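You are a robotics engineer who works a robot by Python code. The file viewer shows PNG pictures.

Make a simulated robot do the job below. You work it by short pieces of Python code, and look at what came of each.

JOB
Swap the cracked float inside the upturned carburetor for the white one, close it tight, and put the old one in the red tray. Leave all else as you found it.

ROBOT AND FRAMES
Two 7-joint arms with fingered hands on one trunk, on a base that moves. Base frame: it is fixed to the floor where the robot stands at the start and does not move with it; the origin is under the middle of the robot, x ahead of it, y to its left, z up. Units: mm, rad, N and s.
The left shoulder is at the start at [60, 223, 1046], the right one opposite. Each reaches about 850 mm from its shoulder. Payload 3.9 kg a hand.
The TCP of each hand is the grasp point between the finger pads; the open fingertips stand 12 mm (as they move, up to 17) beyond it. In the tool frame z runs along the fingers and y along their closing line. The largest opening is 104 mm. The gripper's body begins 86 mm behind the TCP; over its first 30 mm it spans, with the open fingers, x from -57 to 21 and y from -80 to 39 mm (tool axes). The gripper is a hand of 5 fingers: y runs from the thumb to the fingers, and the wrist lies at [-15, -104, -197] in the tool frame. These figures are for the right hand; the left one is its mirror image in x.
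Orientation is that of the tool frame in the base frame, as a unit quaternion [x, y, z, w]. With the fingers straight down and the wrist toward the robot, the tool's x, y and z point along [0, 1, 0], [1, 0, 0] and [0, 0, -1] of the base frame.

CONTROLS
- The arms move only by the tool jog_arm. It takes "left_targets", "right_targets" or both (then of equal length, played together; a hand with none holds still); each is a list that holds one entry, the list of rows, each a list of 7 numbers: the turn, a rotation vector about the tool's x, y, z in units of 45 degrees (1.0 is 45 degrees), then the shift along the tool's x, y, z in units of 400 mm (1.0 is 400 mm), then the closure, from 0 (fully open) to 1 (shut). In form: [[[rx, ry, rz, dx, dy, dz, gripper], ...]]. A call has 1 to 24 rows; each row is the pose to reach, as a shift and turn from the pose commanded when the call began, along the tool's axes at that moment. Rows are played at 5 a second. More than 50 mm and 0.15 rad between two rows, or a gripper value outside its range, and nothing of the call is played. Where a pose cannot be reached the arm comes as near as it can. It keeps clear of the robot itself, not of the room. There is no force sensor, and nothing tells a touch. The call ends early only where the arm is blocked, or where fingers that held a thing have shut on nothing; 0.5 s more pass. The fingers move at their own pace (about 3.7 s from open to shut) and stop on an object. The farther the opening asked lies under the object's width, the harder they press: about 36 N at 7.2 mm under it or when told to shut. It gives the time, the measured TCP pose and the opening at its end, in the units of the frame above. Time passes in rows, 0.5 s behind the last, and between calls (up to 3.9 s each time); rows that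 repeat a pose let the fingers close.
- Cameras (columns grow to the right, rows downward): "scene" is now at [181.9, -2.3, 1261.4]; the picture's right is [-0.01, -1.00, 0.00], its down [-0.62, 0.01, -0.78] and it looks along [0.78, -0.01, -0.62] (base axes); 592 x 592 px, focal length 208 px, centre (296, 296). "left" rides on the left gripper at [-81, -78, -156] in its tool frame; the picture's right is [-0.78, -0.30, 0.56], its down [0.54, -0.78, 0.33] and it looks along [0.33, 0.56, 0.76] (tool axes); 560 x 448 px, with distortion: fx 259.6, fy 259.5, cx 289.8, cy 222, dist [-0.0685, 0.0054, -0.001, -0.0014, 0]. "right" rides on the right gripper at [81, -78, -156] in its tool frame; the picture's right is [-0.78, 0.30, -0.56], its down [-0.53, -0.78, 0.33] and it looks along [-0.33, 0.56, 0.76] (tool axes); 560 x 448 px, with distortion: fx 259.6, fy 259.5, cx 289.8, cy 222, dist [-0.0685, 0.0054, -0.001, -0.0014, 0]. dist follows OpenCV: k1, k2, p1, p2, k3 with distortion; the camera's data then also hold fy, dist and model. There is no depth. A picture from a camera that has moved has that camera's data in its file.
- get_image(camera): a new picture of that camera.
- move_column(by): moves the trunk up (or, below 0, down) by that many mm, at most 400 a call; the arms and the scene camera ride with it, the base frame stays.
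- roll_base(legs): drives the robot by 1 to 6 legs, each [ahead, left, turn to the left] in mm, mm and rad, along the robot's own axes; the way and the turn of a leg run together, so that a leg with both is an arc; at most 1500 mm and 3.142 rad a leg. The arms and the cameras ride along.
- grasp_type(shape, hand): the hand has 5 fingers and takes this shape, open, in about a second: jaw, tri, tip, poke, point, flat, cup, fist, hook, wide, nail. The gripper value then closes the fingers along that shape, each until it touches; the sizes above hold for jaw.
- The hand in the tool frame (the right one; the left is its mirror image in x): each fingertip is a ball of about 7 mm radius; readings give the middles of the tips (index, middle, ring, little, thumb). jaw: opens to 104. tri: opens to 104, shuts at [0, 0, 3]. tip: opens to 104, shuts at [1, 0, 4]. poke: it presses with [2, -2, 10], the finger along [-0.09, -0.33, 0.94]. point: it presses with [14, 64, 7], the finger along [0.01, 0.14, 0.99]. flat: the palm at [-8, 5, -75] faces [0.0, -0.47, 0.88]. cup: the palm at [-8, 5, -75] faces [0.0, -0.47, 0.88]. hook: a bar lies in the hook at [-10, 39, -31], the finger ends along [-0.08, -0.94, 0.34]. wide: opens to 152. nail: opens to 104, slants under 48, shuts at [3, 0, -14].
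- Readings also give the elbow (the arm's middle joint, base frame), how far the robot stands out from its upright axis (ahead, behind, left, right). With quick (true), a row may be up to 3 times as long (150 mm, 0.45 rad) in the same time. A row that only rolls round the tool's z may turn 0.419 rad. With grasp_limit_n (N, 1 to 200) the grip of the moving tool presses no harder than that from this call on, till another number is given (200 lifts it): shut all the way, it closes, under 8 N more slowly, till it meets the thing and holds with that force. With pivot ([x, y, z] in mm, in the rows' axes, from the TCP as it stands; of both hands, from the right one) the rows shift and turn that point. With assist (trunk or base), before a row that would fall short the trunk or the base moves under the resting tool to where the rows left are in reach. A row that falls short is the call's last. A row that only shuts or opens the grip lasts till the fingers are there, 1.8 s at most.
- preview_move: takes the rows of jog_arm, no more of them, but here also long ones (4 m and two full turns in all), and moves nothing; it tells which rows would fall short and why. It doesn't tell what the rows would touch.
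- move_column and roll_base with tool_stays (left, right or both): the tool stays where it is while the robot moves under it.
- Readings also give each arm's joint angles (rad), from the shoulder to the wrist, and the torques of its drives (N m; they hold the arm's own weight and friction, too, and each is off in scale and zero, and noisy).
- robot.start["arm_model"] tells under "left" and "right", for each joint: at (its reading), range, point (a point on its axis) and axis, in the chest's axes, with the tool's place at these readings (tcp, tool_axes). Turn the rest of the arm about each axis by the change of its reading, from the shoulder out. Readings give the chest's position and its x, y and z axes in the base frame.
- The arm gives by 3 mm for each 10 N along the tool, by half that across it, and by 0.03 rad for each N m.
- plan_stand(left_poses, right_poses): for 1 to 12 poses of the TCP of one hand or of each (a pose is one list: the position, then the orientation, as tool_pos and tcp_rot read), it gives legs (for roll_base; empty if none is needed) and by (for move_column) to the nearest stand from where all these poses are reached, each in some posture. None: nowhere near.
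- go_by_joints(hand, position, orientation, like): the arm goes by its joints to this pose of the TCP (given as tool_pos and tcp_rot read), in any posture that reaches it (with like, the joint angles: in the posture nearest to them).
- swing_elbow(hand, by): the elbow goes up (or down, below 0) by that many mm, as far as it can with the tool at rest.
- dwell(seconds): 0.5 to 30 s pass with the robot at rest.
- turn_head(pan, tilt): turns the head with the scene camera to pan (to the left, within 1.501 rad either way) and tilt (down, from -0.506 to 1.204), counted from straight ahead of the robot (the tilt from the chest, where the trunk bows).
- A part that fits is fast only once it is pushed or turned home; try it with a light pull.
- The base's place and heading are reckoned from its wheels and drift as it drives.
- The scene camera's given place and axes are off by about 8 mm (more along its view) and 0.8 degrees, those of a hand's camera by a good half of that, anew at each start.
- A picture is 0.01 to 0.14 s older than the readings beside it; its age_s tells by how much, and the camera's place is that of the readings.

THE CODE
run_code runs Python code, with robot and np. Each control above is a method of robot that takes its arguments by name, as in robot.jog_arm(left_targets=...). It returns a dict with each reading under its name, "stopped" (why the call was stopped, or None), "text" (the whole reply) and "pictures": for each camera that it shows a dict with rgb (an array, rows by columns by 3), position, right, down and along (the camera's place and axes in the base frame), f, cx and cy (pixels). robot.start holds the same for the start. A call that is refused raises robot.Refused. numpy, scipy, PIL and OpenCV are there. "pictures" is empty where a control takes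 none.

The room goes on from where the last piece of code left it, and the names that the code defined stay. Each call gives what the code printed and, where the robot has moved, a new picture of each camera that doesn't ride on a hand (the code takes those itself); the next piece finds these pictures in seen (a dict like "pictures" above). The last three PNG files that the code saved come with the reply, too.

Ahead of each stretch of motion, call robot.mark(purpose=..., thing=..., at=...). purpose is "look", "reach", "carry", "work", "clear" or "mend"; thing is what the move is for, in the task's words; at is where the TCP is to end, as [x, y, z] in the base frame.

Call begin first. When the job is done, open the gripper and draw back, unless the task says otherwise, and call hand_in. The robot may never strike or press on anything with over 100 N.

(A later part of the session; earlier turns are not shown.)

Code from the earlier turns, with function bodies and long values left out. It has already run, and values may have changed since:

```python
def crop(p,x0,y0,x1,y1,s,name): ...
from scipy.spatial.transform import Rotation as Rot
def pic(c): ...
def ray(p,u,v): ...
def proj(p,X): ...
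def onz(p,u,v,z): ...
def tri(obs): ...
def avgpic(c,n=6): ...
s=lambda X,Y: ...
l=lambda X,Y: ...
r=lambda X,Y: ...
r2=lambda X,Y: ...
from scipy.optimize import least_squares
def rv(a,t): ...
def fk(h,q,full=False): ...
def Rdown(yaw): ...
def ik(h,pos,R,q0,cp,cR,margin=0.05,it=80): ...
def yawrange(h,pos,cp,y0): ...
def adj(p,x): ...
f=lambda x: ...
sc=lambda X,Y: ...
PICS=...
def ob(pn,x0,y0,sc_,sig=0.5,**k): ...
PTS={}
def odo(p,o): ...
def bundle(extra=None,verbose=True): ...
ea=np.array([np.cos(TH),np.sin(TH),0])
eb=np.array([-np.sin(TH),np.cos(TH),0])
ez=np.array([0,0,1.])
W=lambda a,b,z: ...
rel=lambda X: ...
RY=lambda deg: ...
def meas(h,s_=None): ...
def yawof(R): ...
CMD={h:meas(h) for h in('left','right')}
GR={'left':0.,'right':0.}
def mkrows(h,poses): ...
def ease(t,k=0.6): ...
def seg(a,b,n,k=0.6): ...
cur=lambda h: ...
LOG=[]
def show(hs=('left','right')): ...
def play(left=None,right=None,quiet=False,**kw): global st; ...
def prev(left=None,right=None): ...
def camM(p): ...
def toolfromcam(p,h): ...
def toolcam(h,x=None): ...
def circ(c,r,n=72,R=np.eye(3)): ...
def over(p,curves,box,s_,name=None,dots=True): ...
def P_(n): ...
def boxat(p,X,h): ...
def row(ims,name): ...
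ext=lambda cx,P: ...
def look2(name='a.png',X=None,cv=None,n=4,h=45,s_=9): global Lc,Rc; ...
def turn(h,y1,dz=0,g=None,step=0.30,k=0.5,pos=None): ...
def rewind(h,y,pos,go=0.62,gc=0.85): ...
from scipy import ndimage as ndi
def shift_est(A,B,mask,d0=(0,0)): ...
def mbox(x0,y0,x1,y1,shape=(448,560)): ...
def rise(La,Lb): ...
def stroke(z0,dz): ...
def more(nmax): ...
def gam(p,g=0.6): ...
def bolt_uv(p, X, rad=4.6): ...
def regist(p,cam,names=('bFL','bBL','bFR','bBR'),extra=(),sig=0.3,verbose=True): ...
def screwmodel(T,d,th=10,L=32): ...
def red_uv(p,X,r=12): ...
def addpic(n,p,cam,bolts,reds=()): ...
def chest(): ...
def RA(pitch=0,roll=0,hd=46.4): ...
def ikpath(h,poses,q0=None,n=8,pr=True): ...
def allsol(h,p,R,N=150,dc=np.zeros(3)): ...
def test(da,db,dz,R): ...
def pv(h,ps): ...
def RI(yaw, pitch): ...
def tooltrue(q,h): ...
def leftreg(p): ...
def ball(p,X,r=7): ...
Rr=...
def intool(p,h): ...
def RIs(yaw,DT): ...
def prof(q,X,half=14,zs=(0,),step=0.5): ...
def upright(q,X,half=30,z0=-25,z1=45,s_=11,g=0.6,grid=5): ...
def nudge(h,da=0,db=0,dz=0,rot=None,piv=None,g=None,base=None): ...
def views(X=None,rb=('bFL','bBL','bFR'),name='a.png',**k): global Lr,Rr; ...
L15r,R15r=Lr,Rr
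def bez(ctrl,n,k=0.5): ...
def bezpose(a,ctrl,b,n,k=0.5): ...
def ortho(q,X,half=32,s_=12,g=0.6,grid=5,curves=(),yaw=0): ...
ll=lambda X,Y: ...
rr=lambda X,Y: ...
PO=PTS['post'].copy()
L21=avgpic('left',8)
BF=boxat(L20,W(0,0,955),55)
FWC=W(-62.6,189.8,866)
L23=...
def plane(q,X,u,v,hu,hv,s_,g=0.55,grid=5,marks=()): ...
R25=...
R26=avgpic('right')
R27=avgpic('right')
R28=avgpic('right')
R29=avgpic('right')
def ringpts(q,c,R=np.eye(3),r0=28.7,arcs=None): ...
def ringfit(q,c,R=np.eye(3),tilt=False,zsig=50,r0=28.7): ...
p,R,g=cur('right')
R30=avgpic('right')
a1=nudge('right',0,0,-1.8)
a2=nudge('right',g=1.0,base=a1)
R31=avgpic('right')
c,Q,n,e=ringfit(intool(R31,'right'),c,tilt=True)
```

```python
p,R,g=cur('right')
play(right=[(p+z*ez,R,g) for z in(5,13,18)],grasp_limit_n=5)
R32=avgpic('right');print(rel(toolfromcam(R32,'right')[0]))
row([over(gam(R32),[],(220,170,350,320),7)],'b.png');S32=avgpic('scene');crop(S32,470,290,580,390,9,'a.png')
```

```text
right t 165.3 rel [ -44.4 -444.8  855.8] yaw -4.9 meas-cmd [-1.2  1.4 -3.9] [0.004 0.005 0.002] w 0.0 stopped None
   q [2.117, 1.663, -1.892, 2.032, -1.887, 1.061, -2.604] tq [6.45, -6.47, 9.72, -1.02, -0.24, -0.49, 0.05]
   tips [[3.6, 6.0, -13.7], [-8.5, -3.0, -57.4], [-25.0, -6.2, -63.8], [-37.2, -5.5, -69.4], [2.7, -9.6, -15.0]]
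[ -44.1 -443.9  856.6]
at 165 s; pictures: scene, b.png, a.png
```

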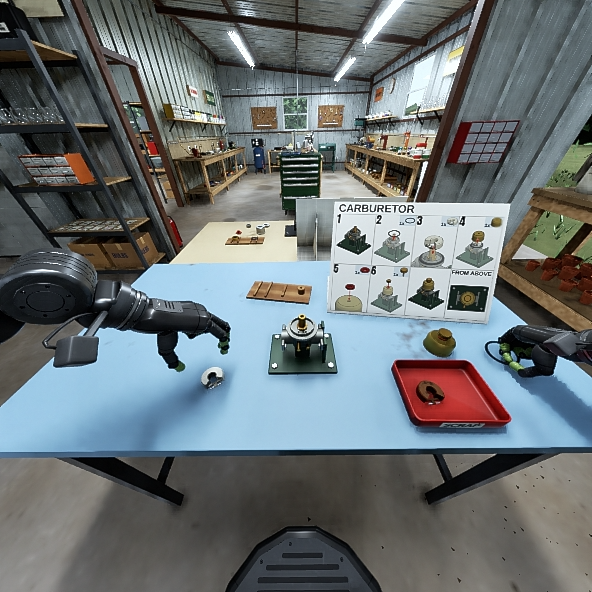

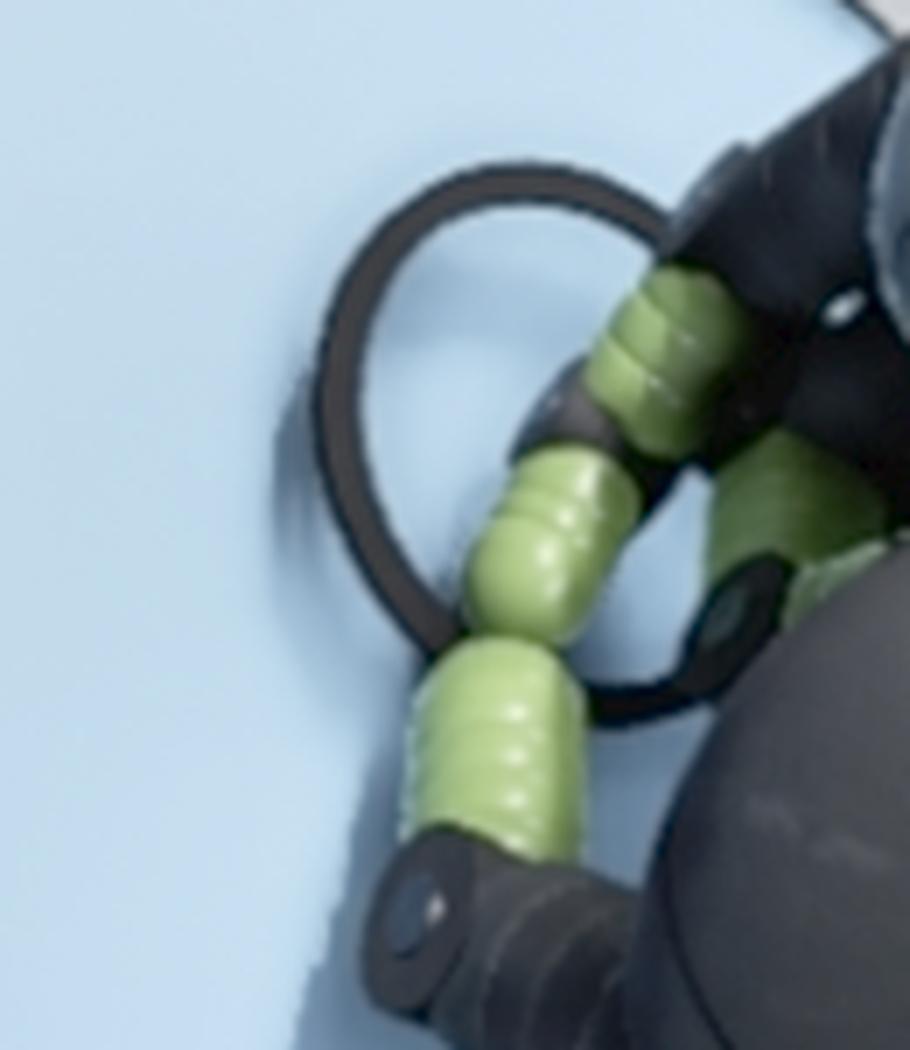

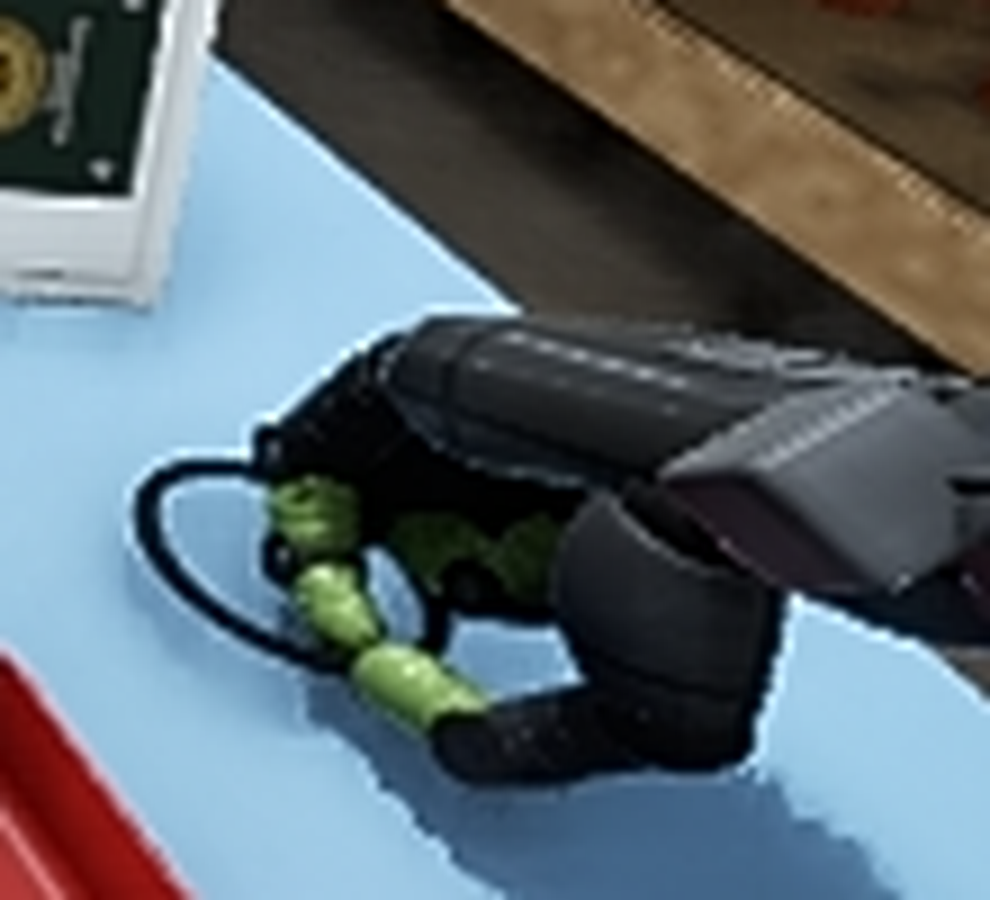

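```python
RT=np.array([2,27,-9.]);Rg=RY(35)
a2=(np.r_[PO[:2],985]-Rg@RT,Rg,1.0)
p=CMD['right'][0]
ps=bezpose(cur('right'),[p+110*ez,W(-35,-380,990),W(-25,-120,995)],a2,22,0.8)
r_=pv('right',ps);print(r_,[rel(p[0]).round() .tolist() for p in ps[::2]])
if r_.startswith('every'):
    robot.mark(purpose='mend',thing='gasket, back onto the carburetor',at=(a2[0]-15*ez).round().tolist())
    play(right=ps)
    R33=avgpic('right',8);L33=avgpic('left',8);S33=avgpic('scene')
    crop(R33,160,160,360,400,5,'r.png');crop(L33,190,0,370,190,6,'l.png')
```

```text
every row is in reach [[-43.0, -446.0, 865.0], [-43.0, -444.0, 886.0], [-42.0, -437.0, 912.0], [-41.0, -416.0, 940.0], [-38.0, -375.0, 962.0], [-34.0, -313.0, 977.0], [-30.0, -236.0, 985.0], [-27.0, -157.0, 986.0], [-24.0, -91.0, 984.0], [-23.0, -47.0, 980.0], [-22.0, -23.0, 977.0]]
right t 170.8 rel [-21.9 -17.  974.6] yaw 35.0 meas-cmd [-0.1  0.  -1.4] [ 0.006  0.005 -0.   ] w 0.0 stopped None
   q [2.222, 0.606, -1.707, 1.998, -1.637, 1.08, -2.258] tq [14.8, 0.05, 9.06, -3.09, -0.37, -0.33, 0.05]
   tips [[3.6, 6.0, -13.7], [-8.5, -3.0, -57.4], [-25.0, -6.2, -63.8], [-37.2, -5.5, -69.4], [2.7, -9.6, -15.0]]
at 171 s; pictures: scene, r.png, l.png
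```

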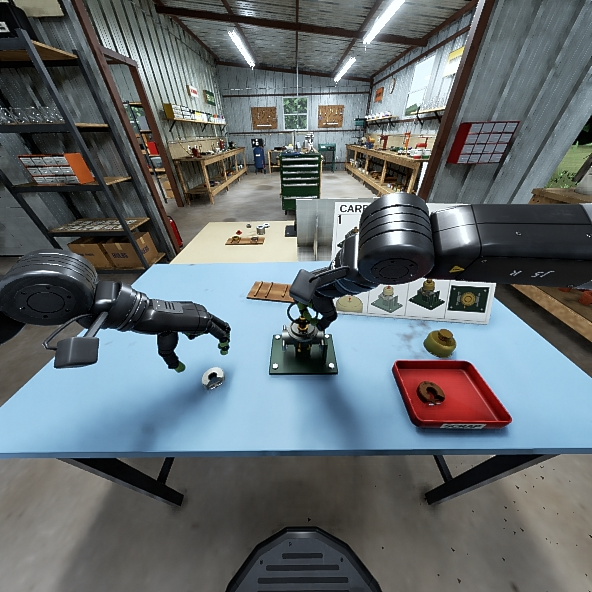

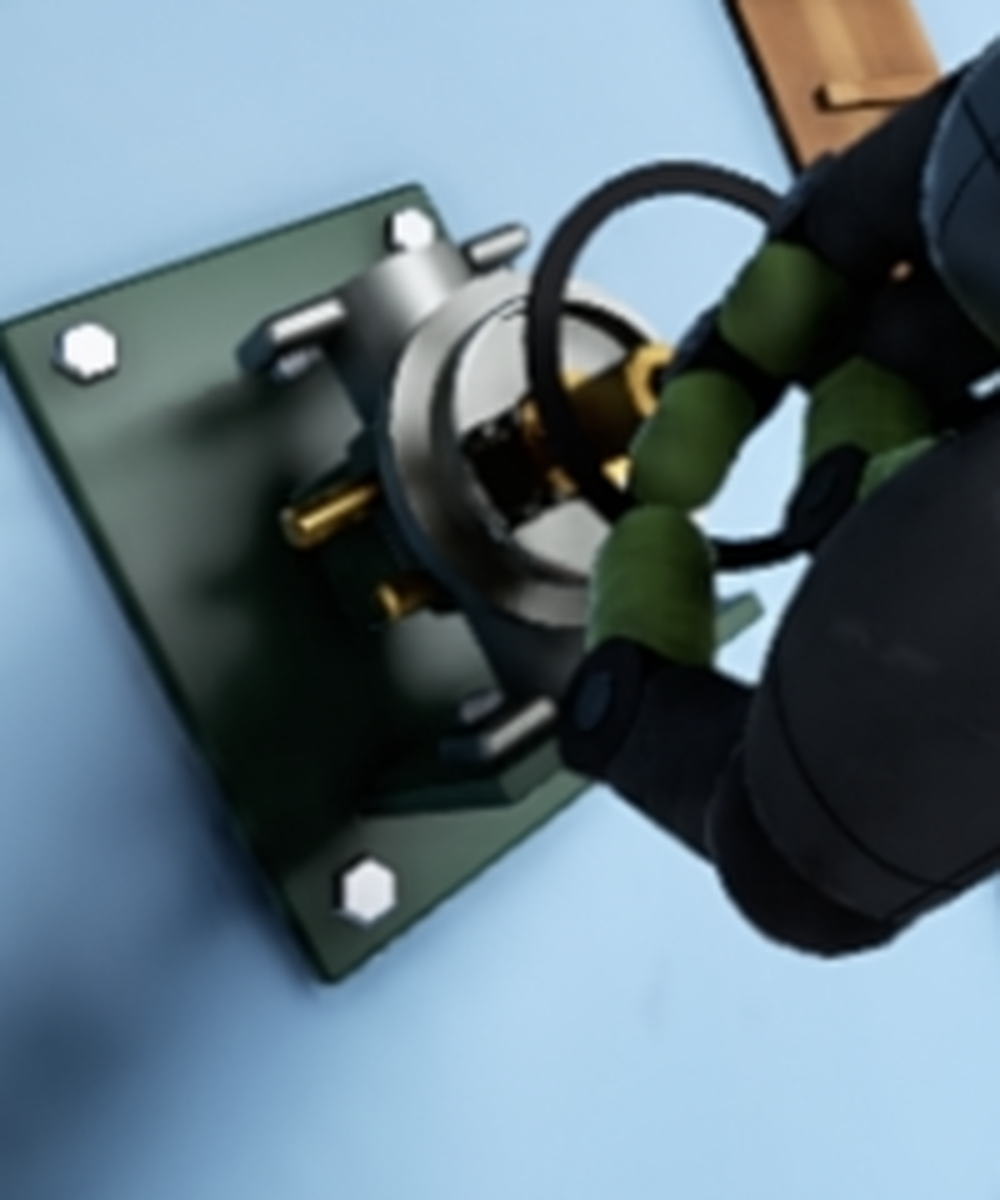

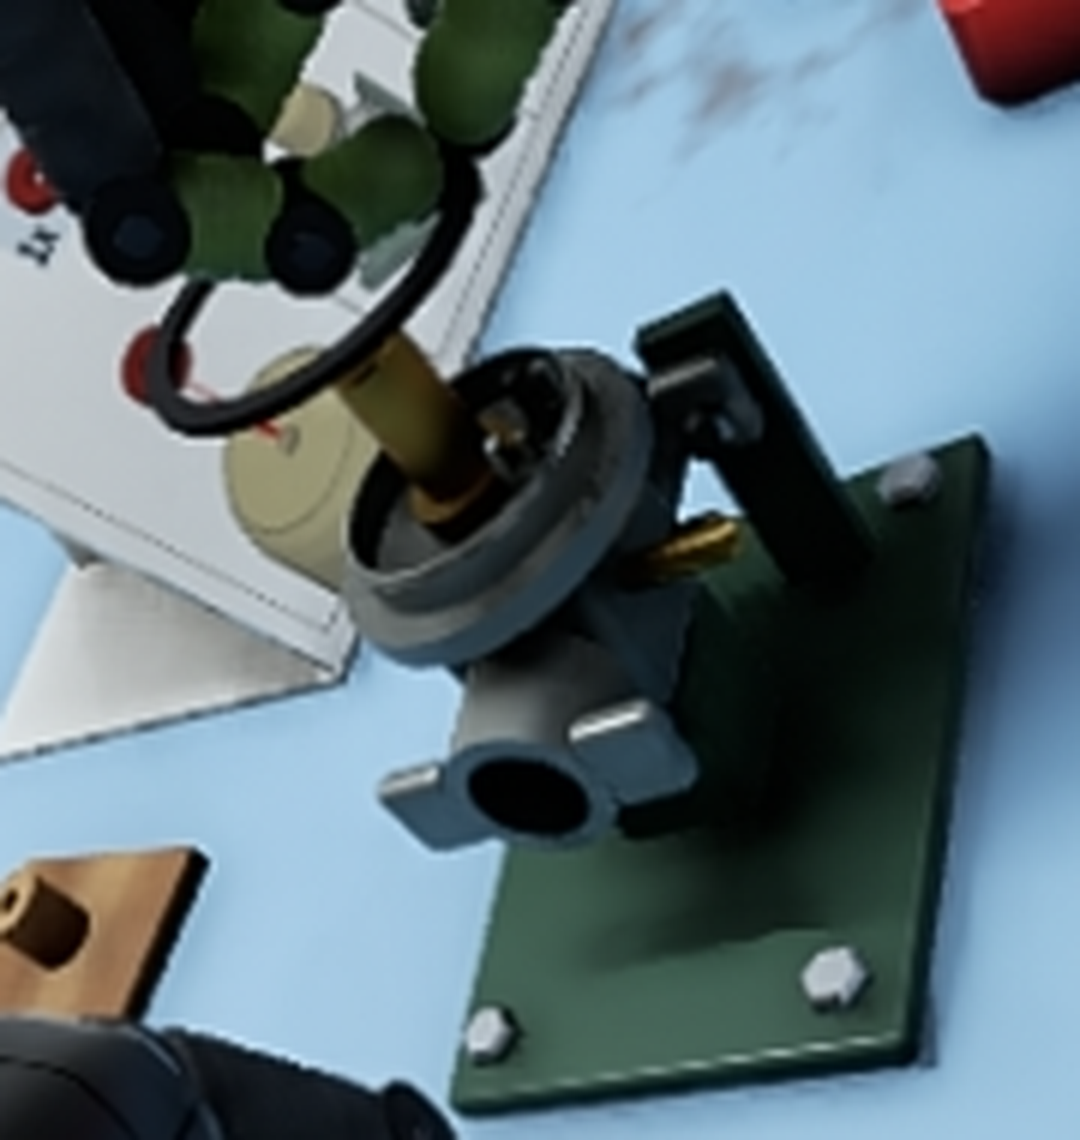

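```python
addpic('L23',L23,'left',('bFL',),('w1','w2'))
s0=shift_est(L23['rgb'],L33['rgb'],mbox(265,125,350,185));print(s0)
ob('L23',190-s0[0],-s0[1],6,sig=0.3,bBL=(487,1030),bFR=(907,475),dFR=(198,848))
ob('L23',0,0,2.5,sig=0.5,post=(624,149),sock=(479,376))
px=bundle(ext,verbose=False);PO=PTS['post'].copy();K=PTS['knob'];print(rel(PO),rel(K))
def leftreg(p,ref='L23',m=(265,125,350,185)):
    s0=shift_est(PICS[ref][0]['rgb'],p['rgb'],mbox(*m));q=dict(P_(ref));q['cx']+=s0[0];q['cy']+=s0[1];q['rgb']=p['rgb'];return q
L33r=leftreg(L33);R33r=regist(R33,'right',('bFL','bFR'))
def ringfit2(obs,c,r0=28.7):
    def f(x):
        Q=Rot.from_rotvec(x[3]*ea+x[4]*eb).as_matrix();C=circ(x[:3],r0,720,Q);o=[]
        for q,U in obs:
            P=proj(q,C);d=P[None,:-1]-np.array(U)[:,None];i=np.linalg.norm(d,axis=2).argmin(1);tn=P[i+1]-P[i];tn/=np.linalg.norm(tn,axis=1)[:,None]
            dd=d[np.arange(len(i)),i];o.append(dd[:,0]*tn[:,1]-dd[:,1]*tn[:,0])
        return np.concatenate(o)/0.3
    s_=least_squares(f,np.r_[c,0,0],loss='soft_l1',x_scale=[1,1,1,.02,.02],diff_step=None);x=s_.x
    return x[:3],Rot.from_rotvec(x[3]*ea+x[4]*eb).as_matrix(),x[3:],np.abs(s_.fun).mean()*0.3
UL=np.array([(196,296),(170,335),(159,375),(170,412),(205,424),(260,408),(320,375),(380,328),(425,275),(455,228),(466,188)])/6+[190,0]
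UR=np.array([(770,210),(725,184),(680,176),(630,186),(585,220),(553,275),(542,340),(552,405),(580,460),(615,502),(730,556),(770,552)])/5+[160,160]
c,Q,w,e=ringfit2([(L33r,UL),(R33r,UR)],np.r_[PO[:2],984]);print(rel(c),np.degrees(w),e)
t,R=tooltrue(R33r,'right');print(rel(t),rel(CMD['right'][0]));RT=R.T@(c-t);RQ=R.T@Q;print(RT,RQ[:,2])
row([upright(q,np.r_[PO[:2],960],half=45,z0=-35,z1=55,s_=9,g=0.5) for q in (L33r,P_('L23'))],'a.png')
row([ortho(q,np.r_[PO[:2],947.5],curves=(24,25.5,33),half=38,s_=10) for q in(P_('L23'),R33r)],'b.png')
```

```text
[ 0.11378453 -0.43747597]
[-7.00e-01  2.00e-01  9.73e+02] [-1.00e-01 -2.00e-01  9.94e+02]
right before [[-0.9, -1.4], [-0.9, -1.8]] after [-0.   0.1 -0.  -0.1] [ 0.0029 -0.0014  0.0003] [-0.6 -0.7  0.3]
[-8.000e-01 -4.000e-01  9.868e+02] [ 2.20169837 -5.56357651] 0.22324606774703878
[-21.5 -16.6 975. ] [-21.8 -17.  976. ]
[  1.46187238  26.19932807 -11.7646929 ] [ 0.03326141 -0.09848228 -0.99458279]
picture right is (a,b)= -0.78 -0.62
picture right is (a,b)= -0.78 -0.62
at 171 s; pictures: a.png, b.png
```

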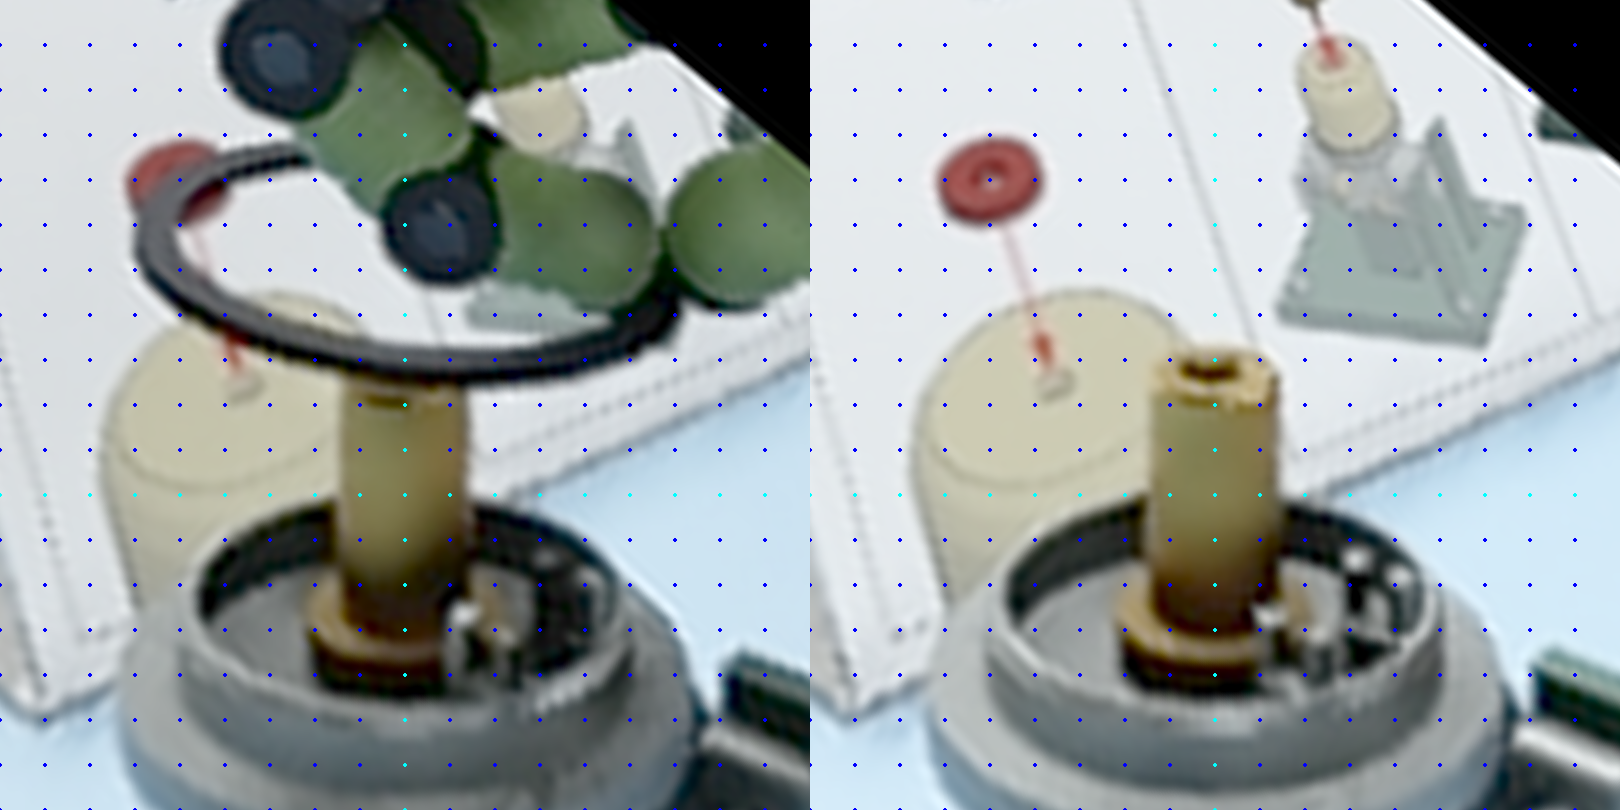

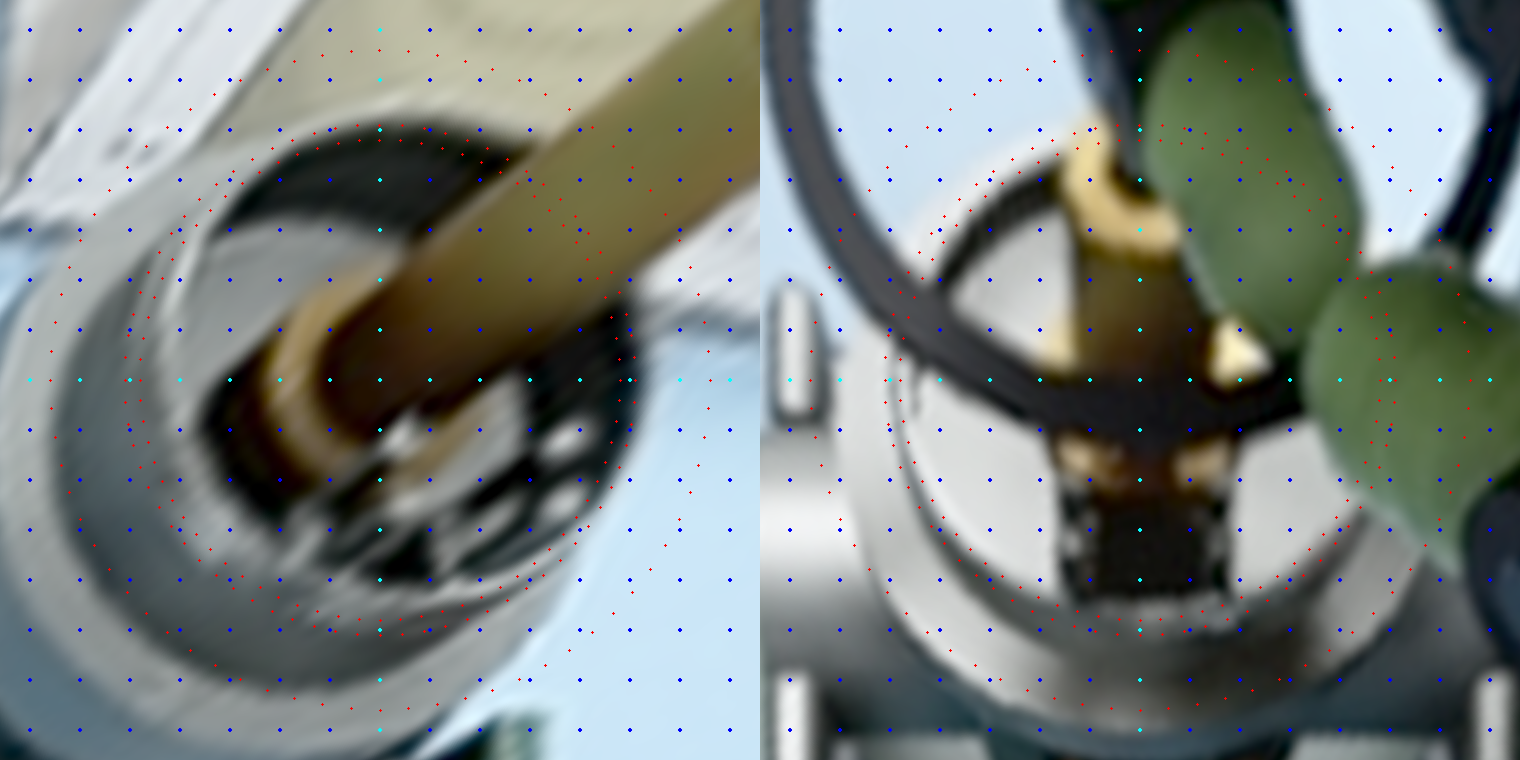

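```python
yv=R[:,1].copy();yv[2]=0;yv/=np.linalg.norm(yv);xv=np.cross(ez,yv)
CEN=(PO+K)/2
dc=c-CEN;print(dc@xv,dc@yv)
p,Rc_,g=cur('right')
a1=(p+(7.7-dc@yv)*yv-(dc@xv)*xv-6.8*ez,Rc_,1.0)
play(right=seg(cur('right'),a1,4)+[(a1[0],a1[1],0.88)])
R34=avgpic('right',8);L34=avgpic('left',8);L34r=leftreg(L34);R34r=regist(R34,'right',('bFL','bFR'))
row([upright(L34r,np.r_[PO[:2],960],half=45,z0=-35,z1=55,s_=9,g=0.5),over(gam(R34),[],(200,180,330,315),6)],'a.png')
```

```text
-0.06637200368667585 -0.5574806140111617
right t 172.8 rel [-14.7 -12.6 968.4] yaw 35.0 meas-cmd [ 0.4 -0.4 -0.8] [ 0.006  0.005 -0.   ] w 12.6 stopped None
   q [2.204, 0.586, -1.716, 1.977, -1.656, 1.068, -2.258] tq [14.98, 0.33, 9.32, -3.18, -0.45, -0.29, 0.15]
   tips [[2.6, 14.1, -13.5], [-8.3, -4.9, -47.9], [-25.4, -6.7, -56.7], [-36.2, -8.3, -64.2], [1.5, -14.6, -14.6]]
right before [[-0.5, -0.1], [-0.5, 0.1]] after [ 0. -0. -0.  0.] [-0.0002 -0.0006  0.0006] [-0.2 -0.  -0.1]
picture right is (a,b)= -0.78 -0.62
at 173 s; pictures: scene, a.png
```

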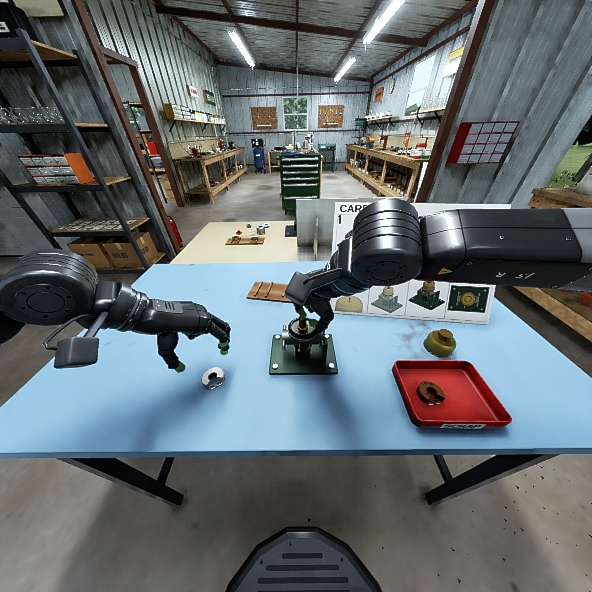

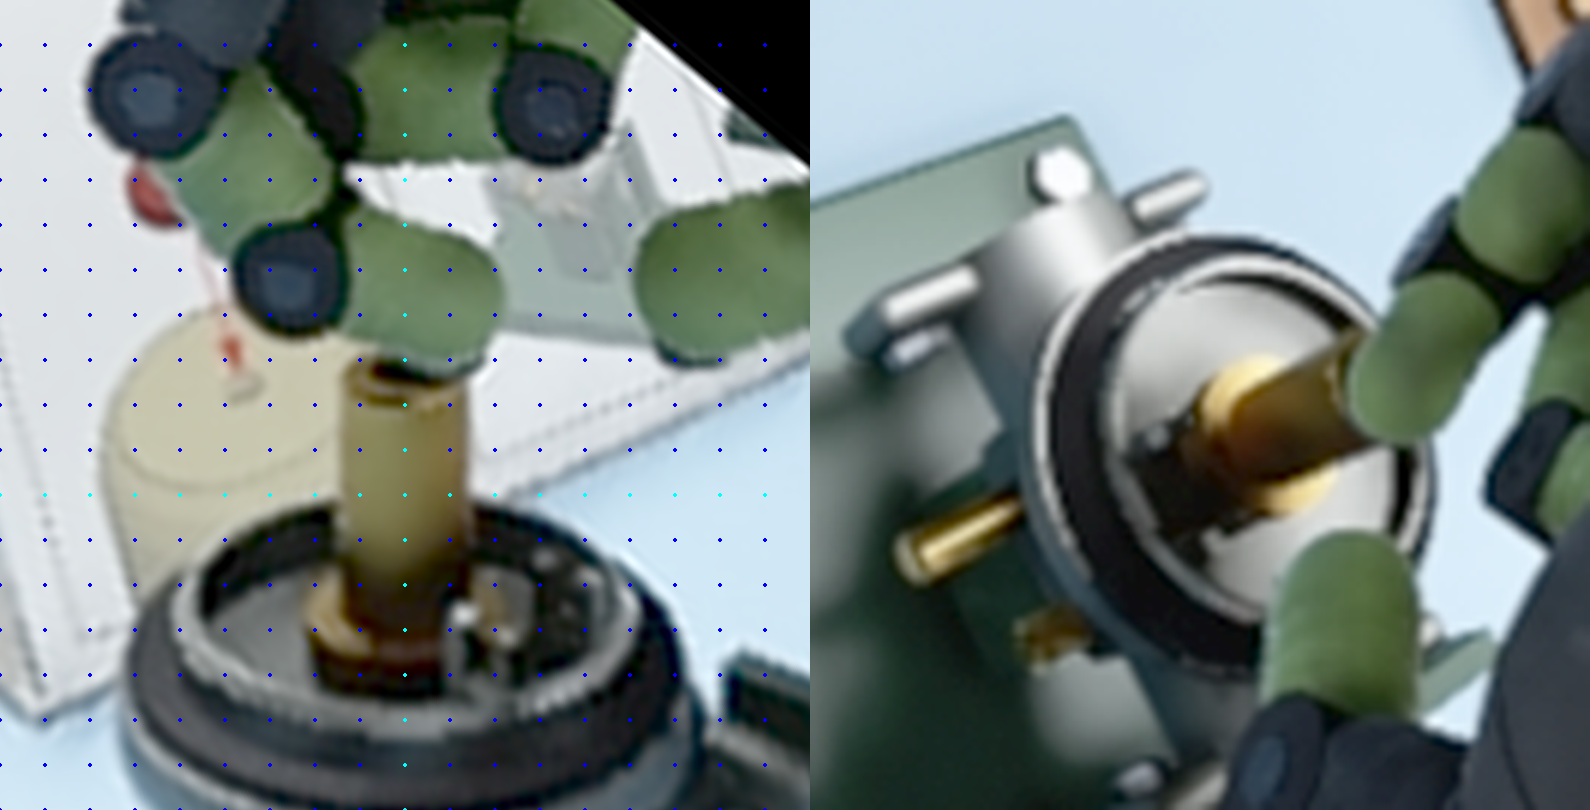

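```python
a2=(W(10,-155,995),RY(36),0.3)
p=CMD['right'][0]
ps=bezpose(cur('right'),[p+45*ez,W(0,-70,1015)],a2,11,0.6)
ps=[(p,R,0.88 if i<3 else 0.3) for i,(p,R,g) in enumerate(ps)]
r_=pv('right',ps);print(r_)
robot.mark(purpose='clear',thing='gasket on the carburetor',at=a2[0].round().tolist())
play(right=ps)
st=robot.grasp_type(shape='tri',hand='right');GR['right']=0
R35=avgpic('right',8);L35=avgpic('left',8);L35r=leftreg(L35);R35r=regist(R35,'right',('bFL','bFR','bBR'))
row([ortho(R35r,np.r_[CEN[:2],942.5],curves=(26.7,30.7),half=38,s_=10),upright(L35r,np.r_[CEN[:2],942.5],half=38,z0=-30,z1=46,s_=10,g=0.5)],'a.png')
row([ortho(q,FWC,curves=(9,22),g=1.2,s_=12,half=30,yaw=33) for q in(L35r,R15r)],'b.png')
crop(R35,0,0,560,448,2,'r.png')
t,R=tooltrue(P_('L23'),'left');print(rel(t),rel(CMD['left'][0]),rel(np.mean([meas('left',s_)[0] for s_ in LOG[-12:]],0)),yawof(R))
```

```text
every row is in reach
right t 176.2 rel [   9.4 -153.7  993.3] yaw 36.1 meas-cmd [-0.6  1.3 -1.7] [0.007 0.004 0.001] w 73.8 stopped None
   q [2.189, 0.951, -1.66, 1.932, -1.47, 1.127, -2.731] tq [13.29, -3.75, 9.21, -2.3, -0.21, -0.49, 0.17]
   tips [[-1.1, 43.0, 4.1], [-7.9, -4.6, -46.5], [-24.8, -6.5, -54.9], [-36.5, -8.2, -61.9], [0.0, -44.8, 3.4]]
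right before [[0.3, -0.3], [1.0, -0.1], [1.1, -0.0]] after [-0.3 -0.1  0.1 -0.   0.2  0.1] [ 0.001   0.0005 -0.0009] [ 1.   0.1 -0.6]
picture right is (a,b)= -0.78 -0.62
[-62.1 191.4 932.7] [-62.6 189.8 931. ] [-62.4 191.9 932.5] -57.01276982027521
at 179 s; pictures: scene, a.png, b.png, r.png
```

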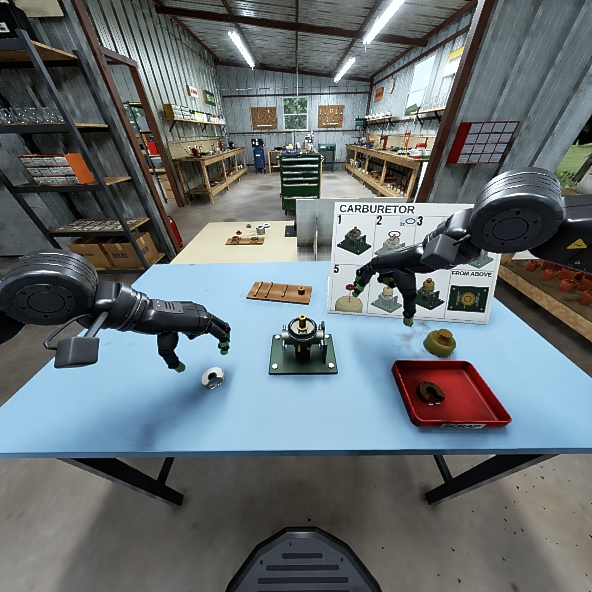

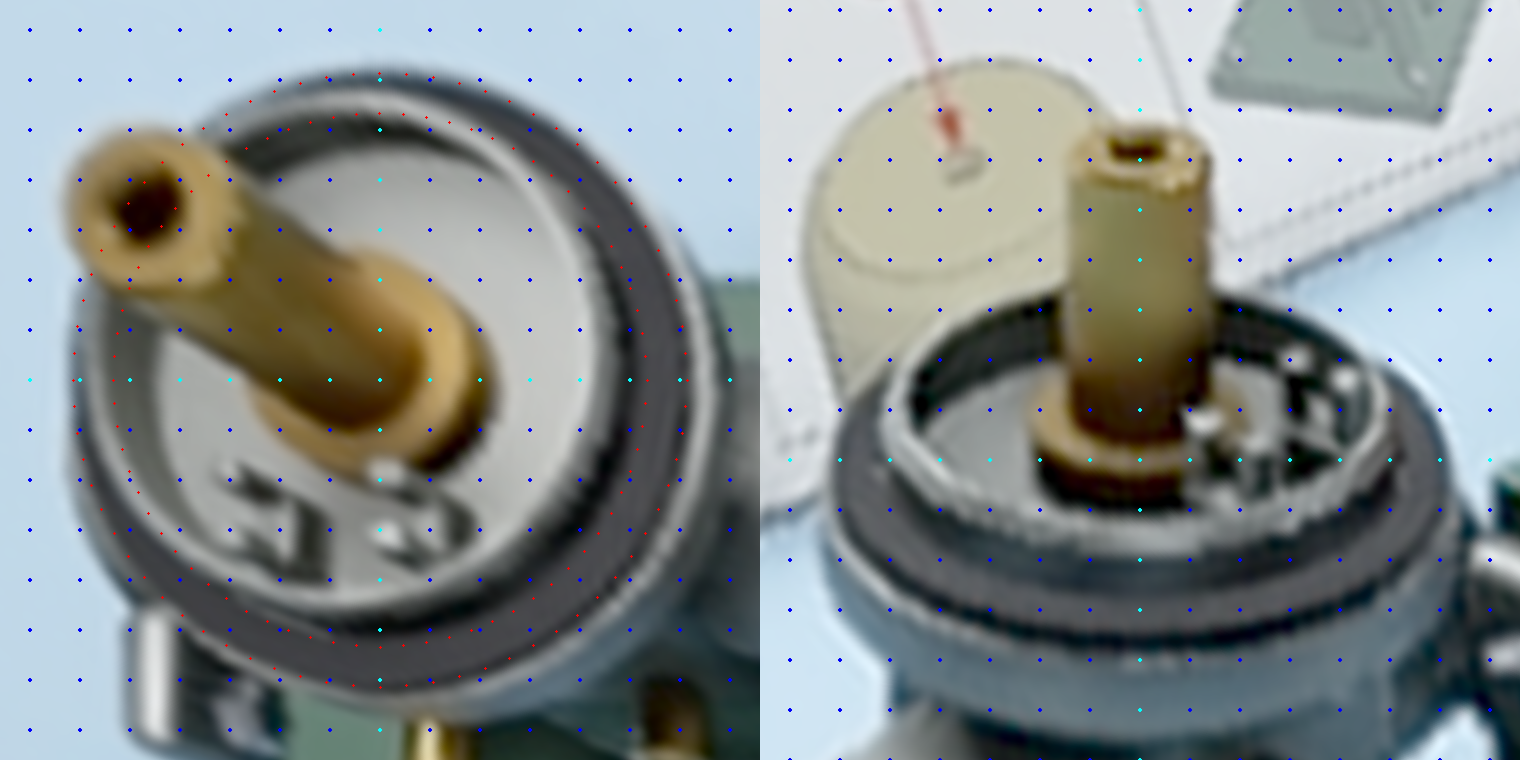

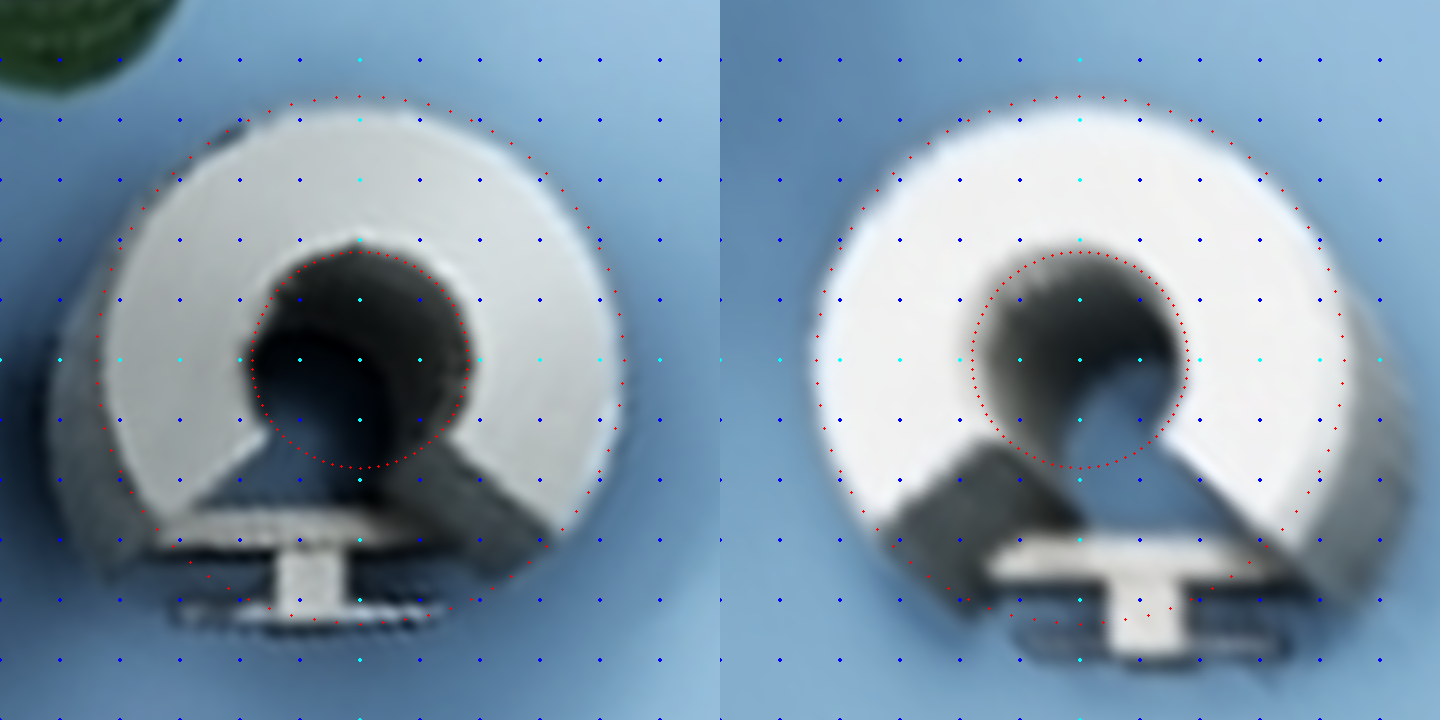

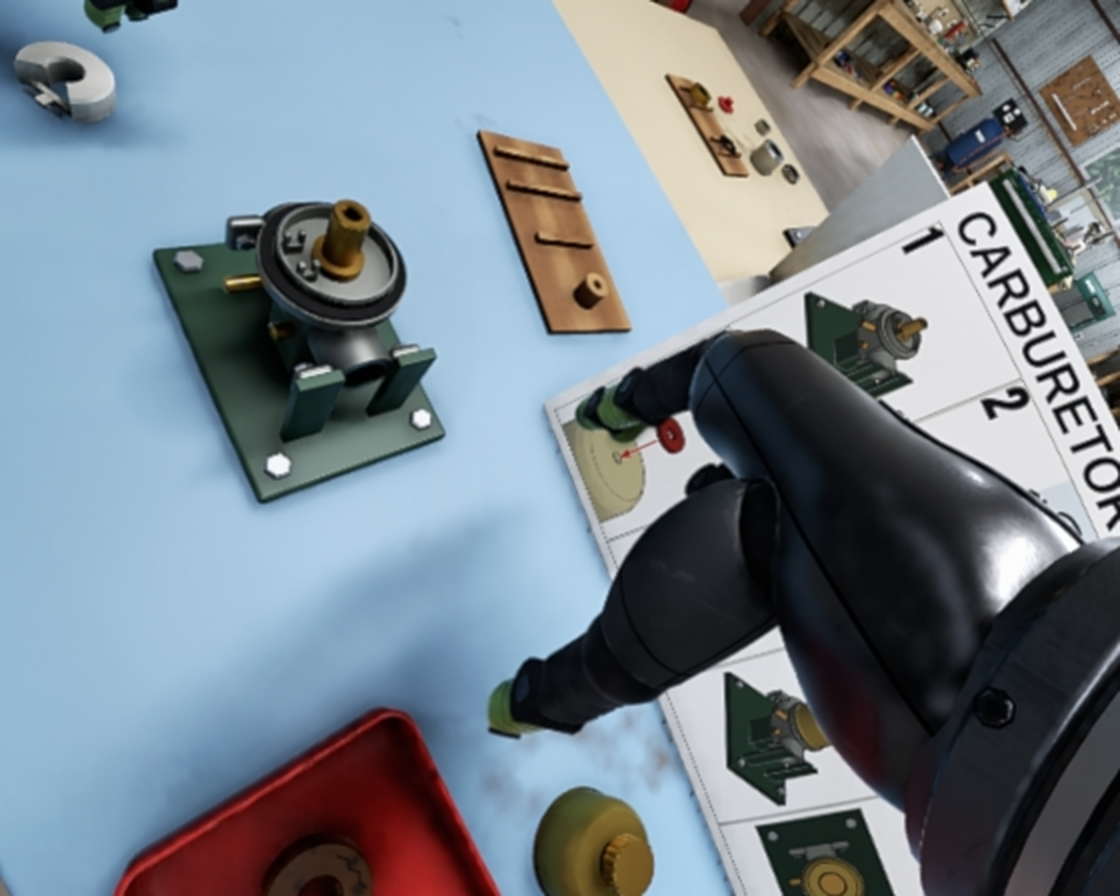

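```python
CMD['left']=(CMD['left'][0]+0.4*ea+1.7*eb+1.6*ez,CMD['left'][1])
a1=(np.r_[FWC[:2],863.8],RY(-57.8),0.44)
robot.mark(purpose='reach',thing='white float',at=a1[0].round().tolist())
play(left=seg(cur('left'),a1,7,0.8)+[(a1[0],a1[1],0.70)],grasp_limit_n=10)
L36=avgpic('left',8);print(rel(toolfromcam(L36,'left')[0]))
def orthoT(p,z,h='left',g=0.6,s_=12,half=30):
    return plane(intool(p,h),np.array([0,0,z]),np.array([0,1.,0]),np.array([-1.,0,0]),half,half,s_,g=g)
row([orthoT(L21,-1.5,g=0.4),orthoT(L36,-2.2,g=0.8)],'a.png')
```

```text
left t 182.4 rel [-61.3 188.9 865.2] yaw -57.6 meas-cmd [ 1.3 -0.9  1.4] [ 0.003 -0.005  0.003] w 37.9 stopped None
   q [1.749, 1.176, -1.522, 2.173, 1.607, -0.967, -0.014] tq [9.09, -0.43, 7.12, 0.27, 0.05, 0.76, 0.07]
   tips [[-9.3, 25.0, 3.8], [8.4, 25.5, 3.8], [25.2, -5.7, -63.5], [37.0, -5.2, -69.5], [-0.5, -28.1, 3.3]]
[-62.4 187.9 863.8]
at 183 s; pictures: scene, a.png
```

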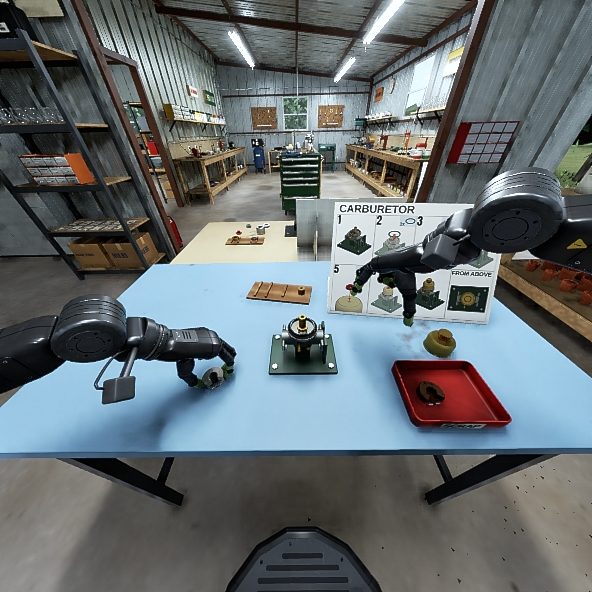

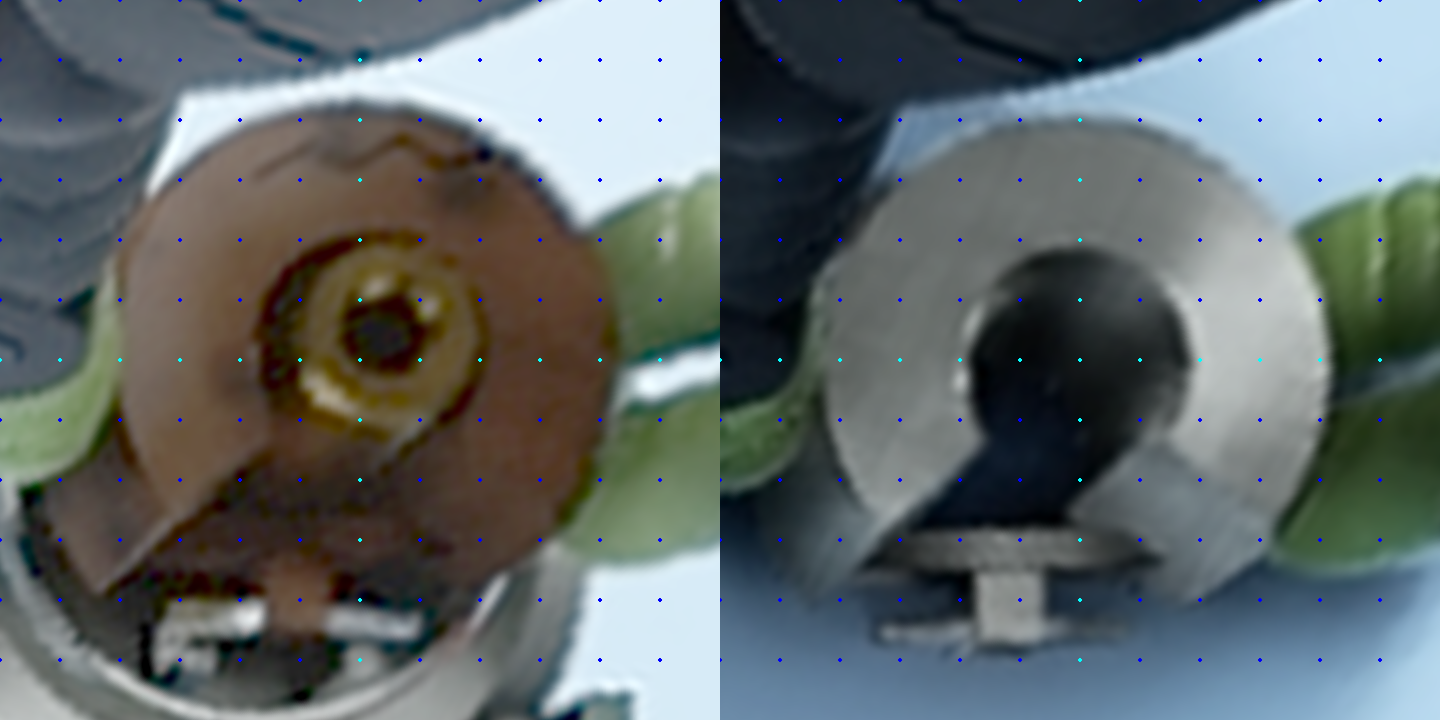

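```python
p=CMD['left'][0]
a2=(np.r_[PO[:2],995.5]+1.5*eb,RY(-90),0.70)
ps=bezpose(cur('left'),[p+120*ez,W(-30,110,1030),W(0,5,1025)],a2,16,0.8)
r_=pv('left',ps);print(r_,[rel(p[0]).round() .tolist() for p in ps])
robot.mark(purpose='carry',thing='white float into the carburetor',at=np.r_[PO[:2],960].round().tolist())
if r_.startswith('every'):
    play(left=ps)
    def views2():
        global Lr,Rr
        Lr=regist(avgpic('left',8),'left',('bFL','bBL','bFR'),verbose=False);Rr=regist(avgpic('right',8),'right',('bFL','bFR','bBR'),verbose=False)
        t,R=tooltrue(Lr,'left');print('true',rel(t),'cmd',rel(CMD['left'][0]),'yaw',round(yawof(R),2),'tilt',(R[:,2]@ea).round(3),(R[:,2]@eb).round(3));return t,R
    t,R=views2();zt=t[2]+2.2
    row([ortho(q,np.r_[PO[:2],zt],curves=(9.3,21.5),g=0.8,half=30) for q in(Lr,Rr)],'a.png')
    row([ortho(q,np.r_[PO[:2],973],curves=(3.2,7.2),g=0.6,half=30) for q in(Lr,Rr)],'b.png')
    row([upright(Rr,np.r_[PO[:2],970],half=40,z0=-50,z1=50,s_=9),over(gam(Lr),[],BF,8)],'c.png')
```

```text
every row is in reach [[-62.0, 190.0, 873.0], [-62.0, 188.0, 889.0], [-61.0, 185.0, 909.0], [-58.0, 178.0, 932.0], [-53.0, 165.0, 955.0], [-47.0, 148.0, 976.0], [-39.0, 126.0, 992.0], [-31.0, 102.0, 1005.0], [-22.0, 77.0, 1012.0], [-15.0, 53.0, 1015.0], [-9.0, 33.0, 1014.0], [-5.0, 19.0, 1011.0], [-2.0, 9.0, 1006.0], [-1.0, 4.0, 1002.0], [-1.0, 2.0, 998.0], [-1.0, 2.0, 996.0]]
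left t 189.4 rel [-9.000e-01  1.700e+00  9.948e+02] yaw -89.9 meas-cmd [-0.2  0.  -0.7] [0.006 0.001 0.001] w 37.4 stopped None
   q [1.936, 0.449, -1.377, 1.525, 2.012, -1.271, -0.461] tq [14.87, 0.42, 7.92, -0.28, 0.42, 0.7, 0.11]
   tips [[-9.3, 25.0, 3.8], [9.2, 25.0, 4.2], [24.8, -4.3, -66.0], [37.0, -5.2, -69.5], [-0.5, -28.1, 3.3]]
true [ -1.7   1.1 994.1] cmd [-7.000e-01  1.700e+00  9.955e+02] yaw -89.96 tilt 0.002 0.005
picture right is (a,b)= 0.81 -0.58
at 191 s; pictures: scene, a.png, b.png, c.png
```

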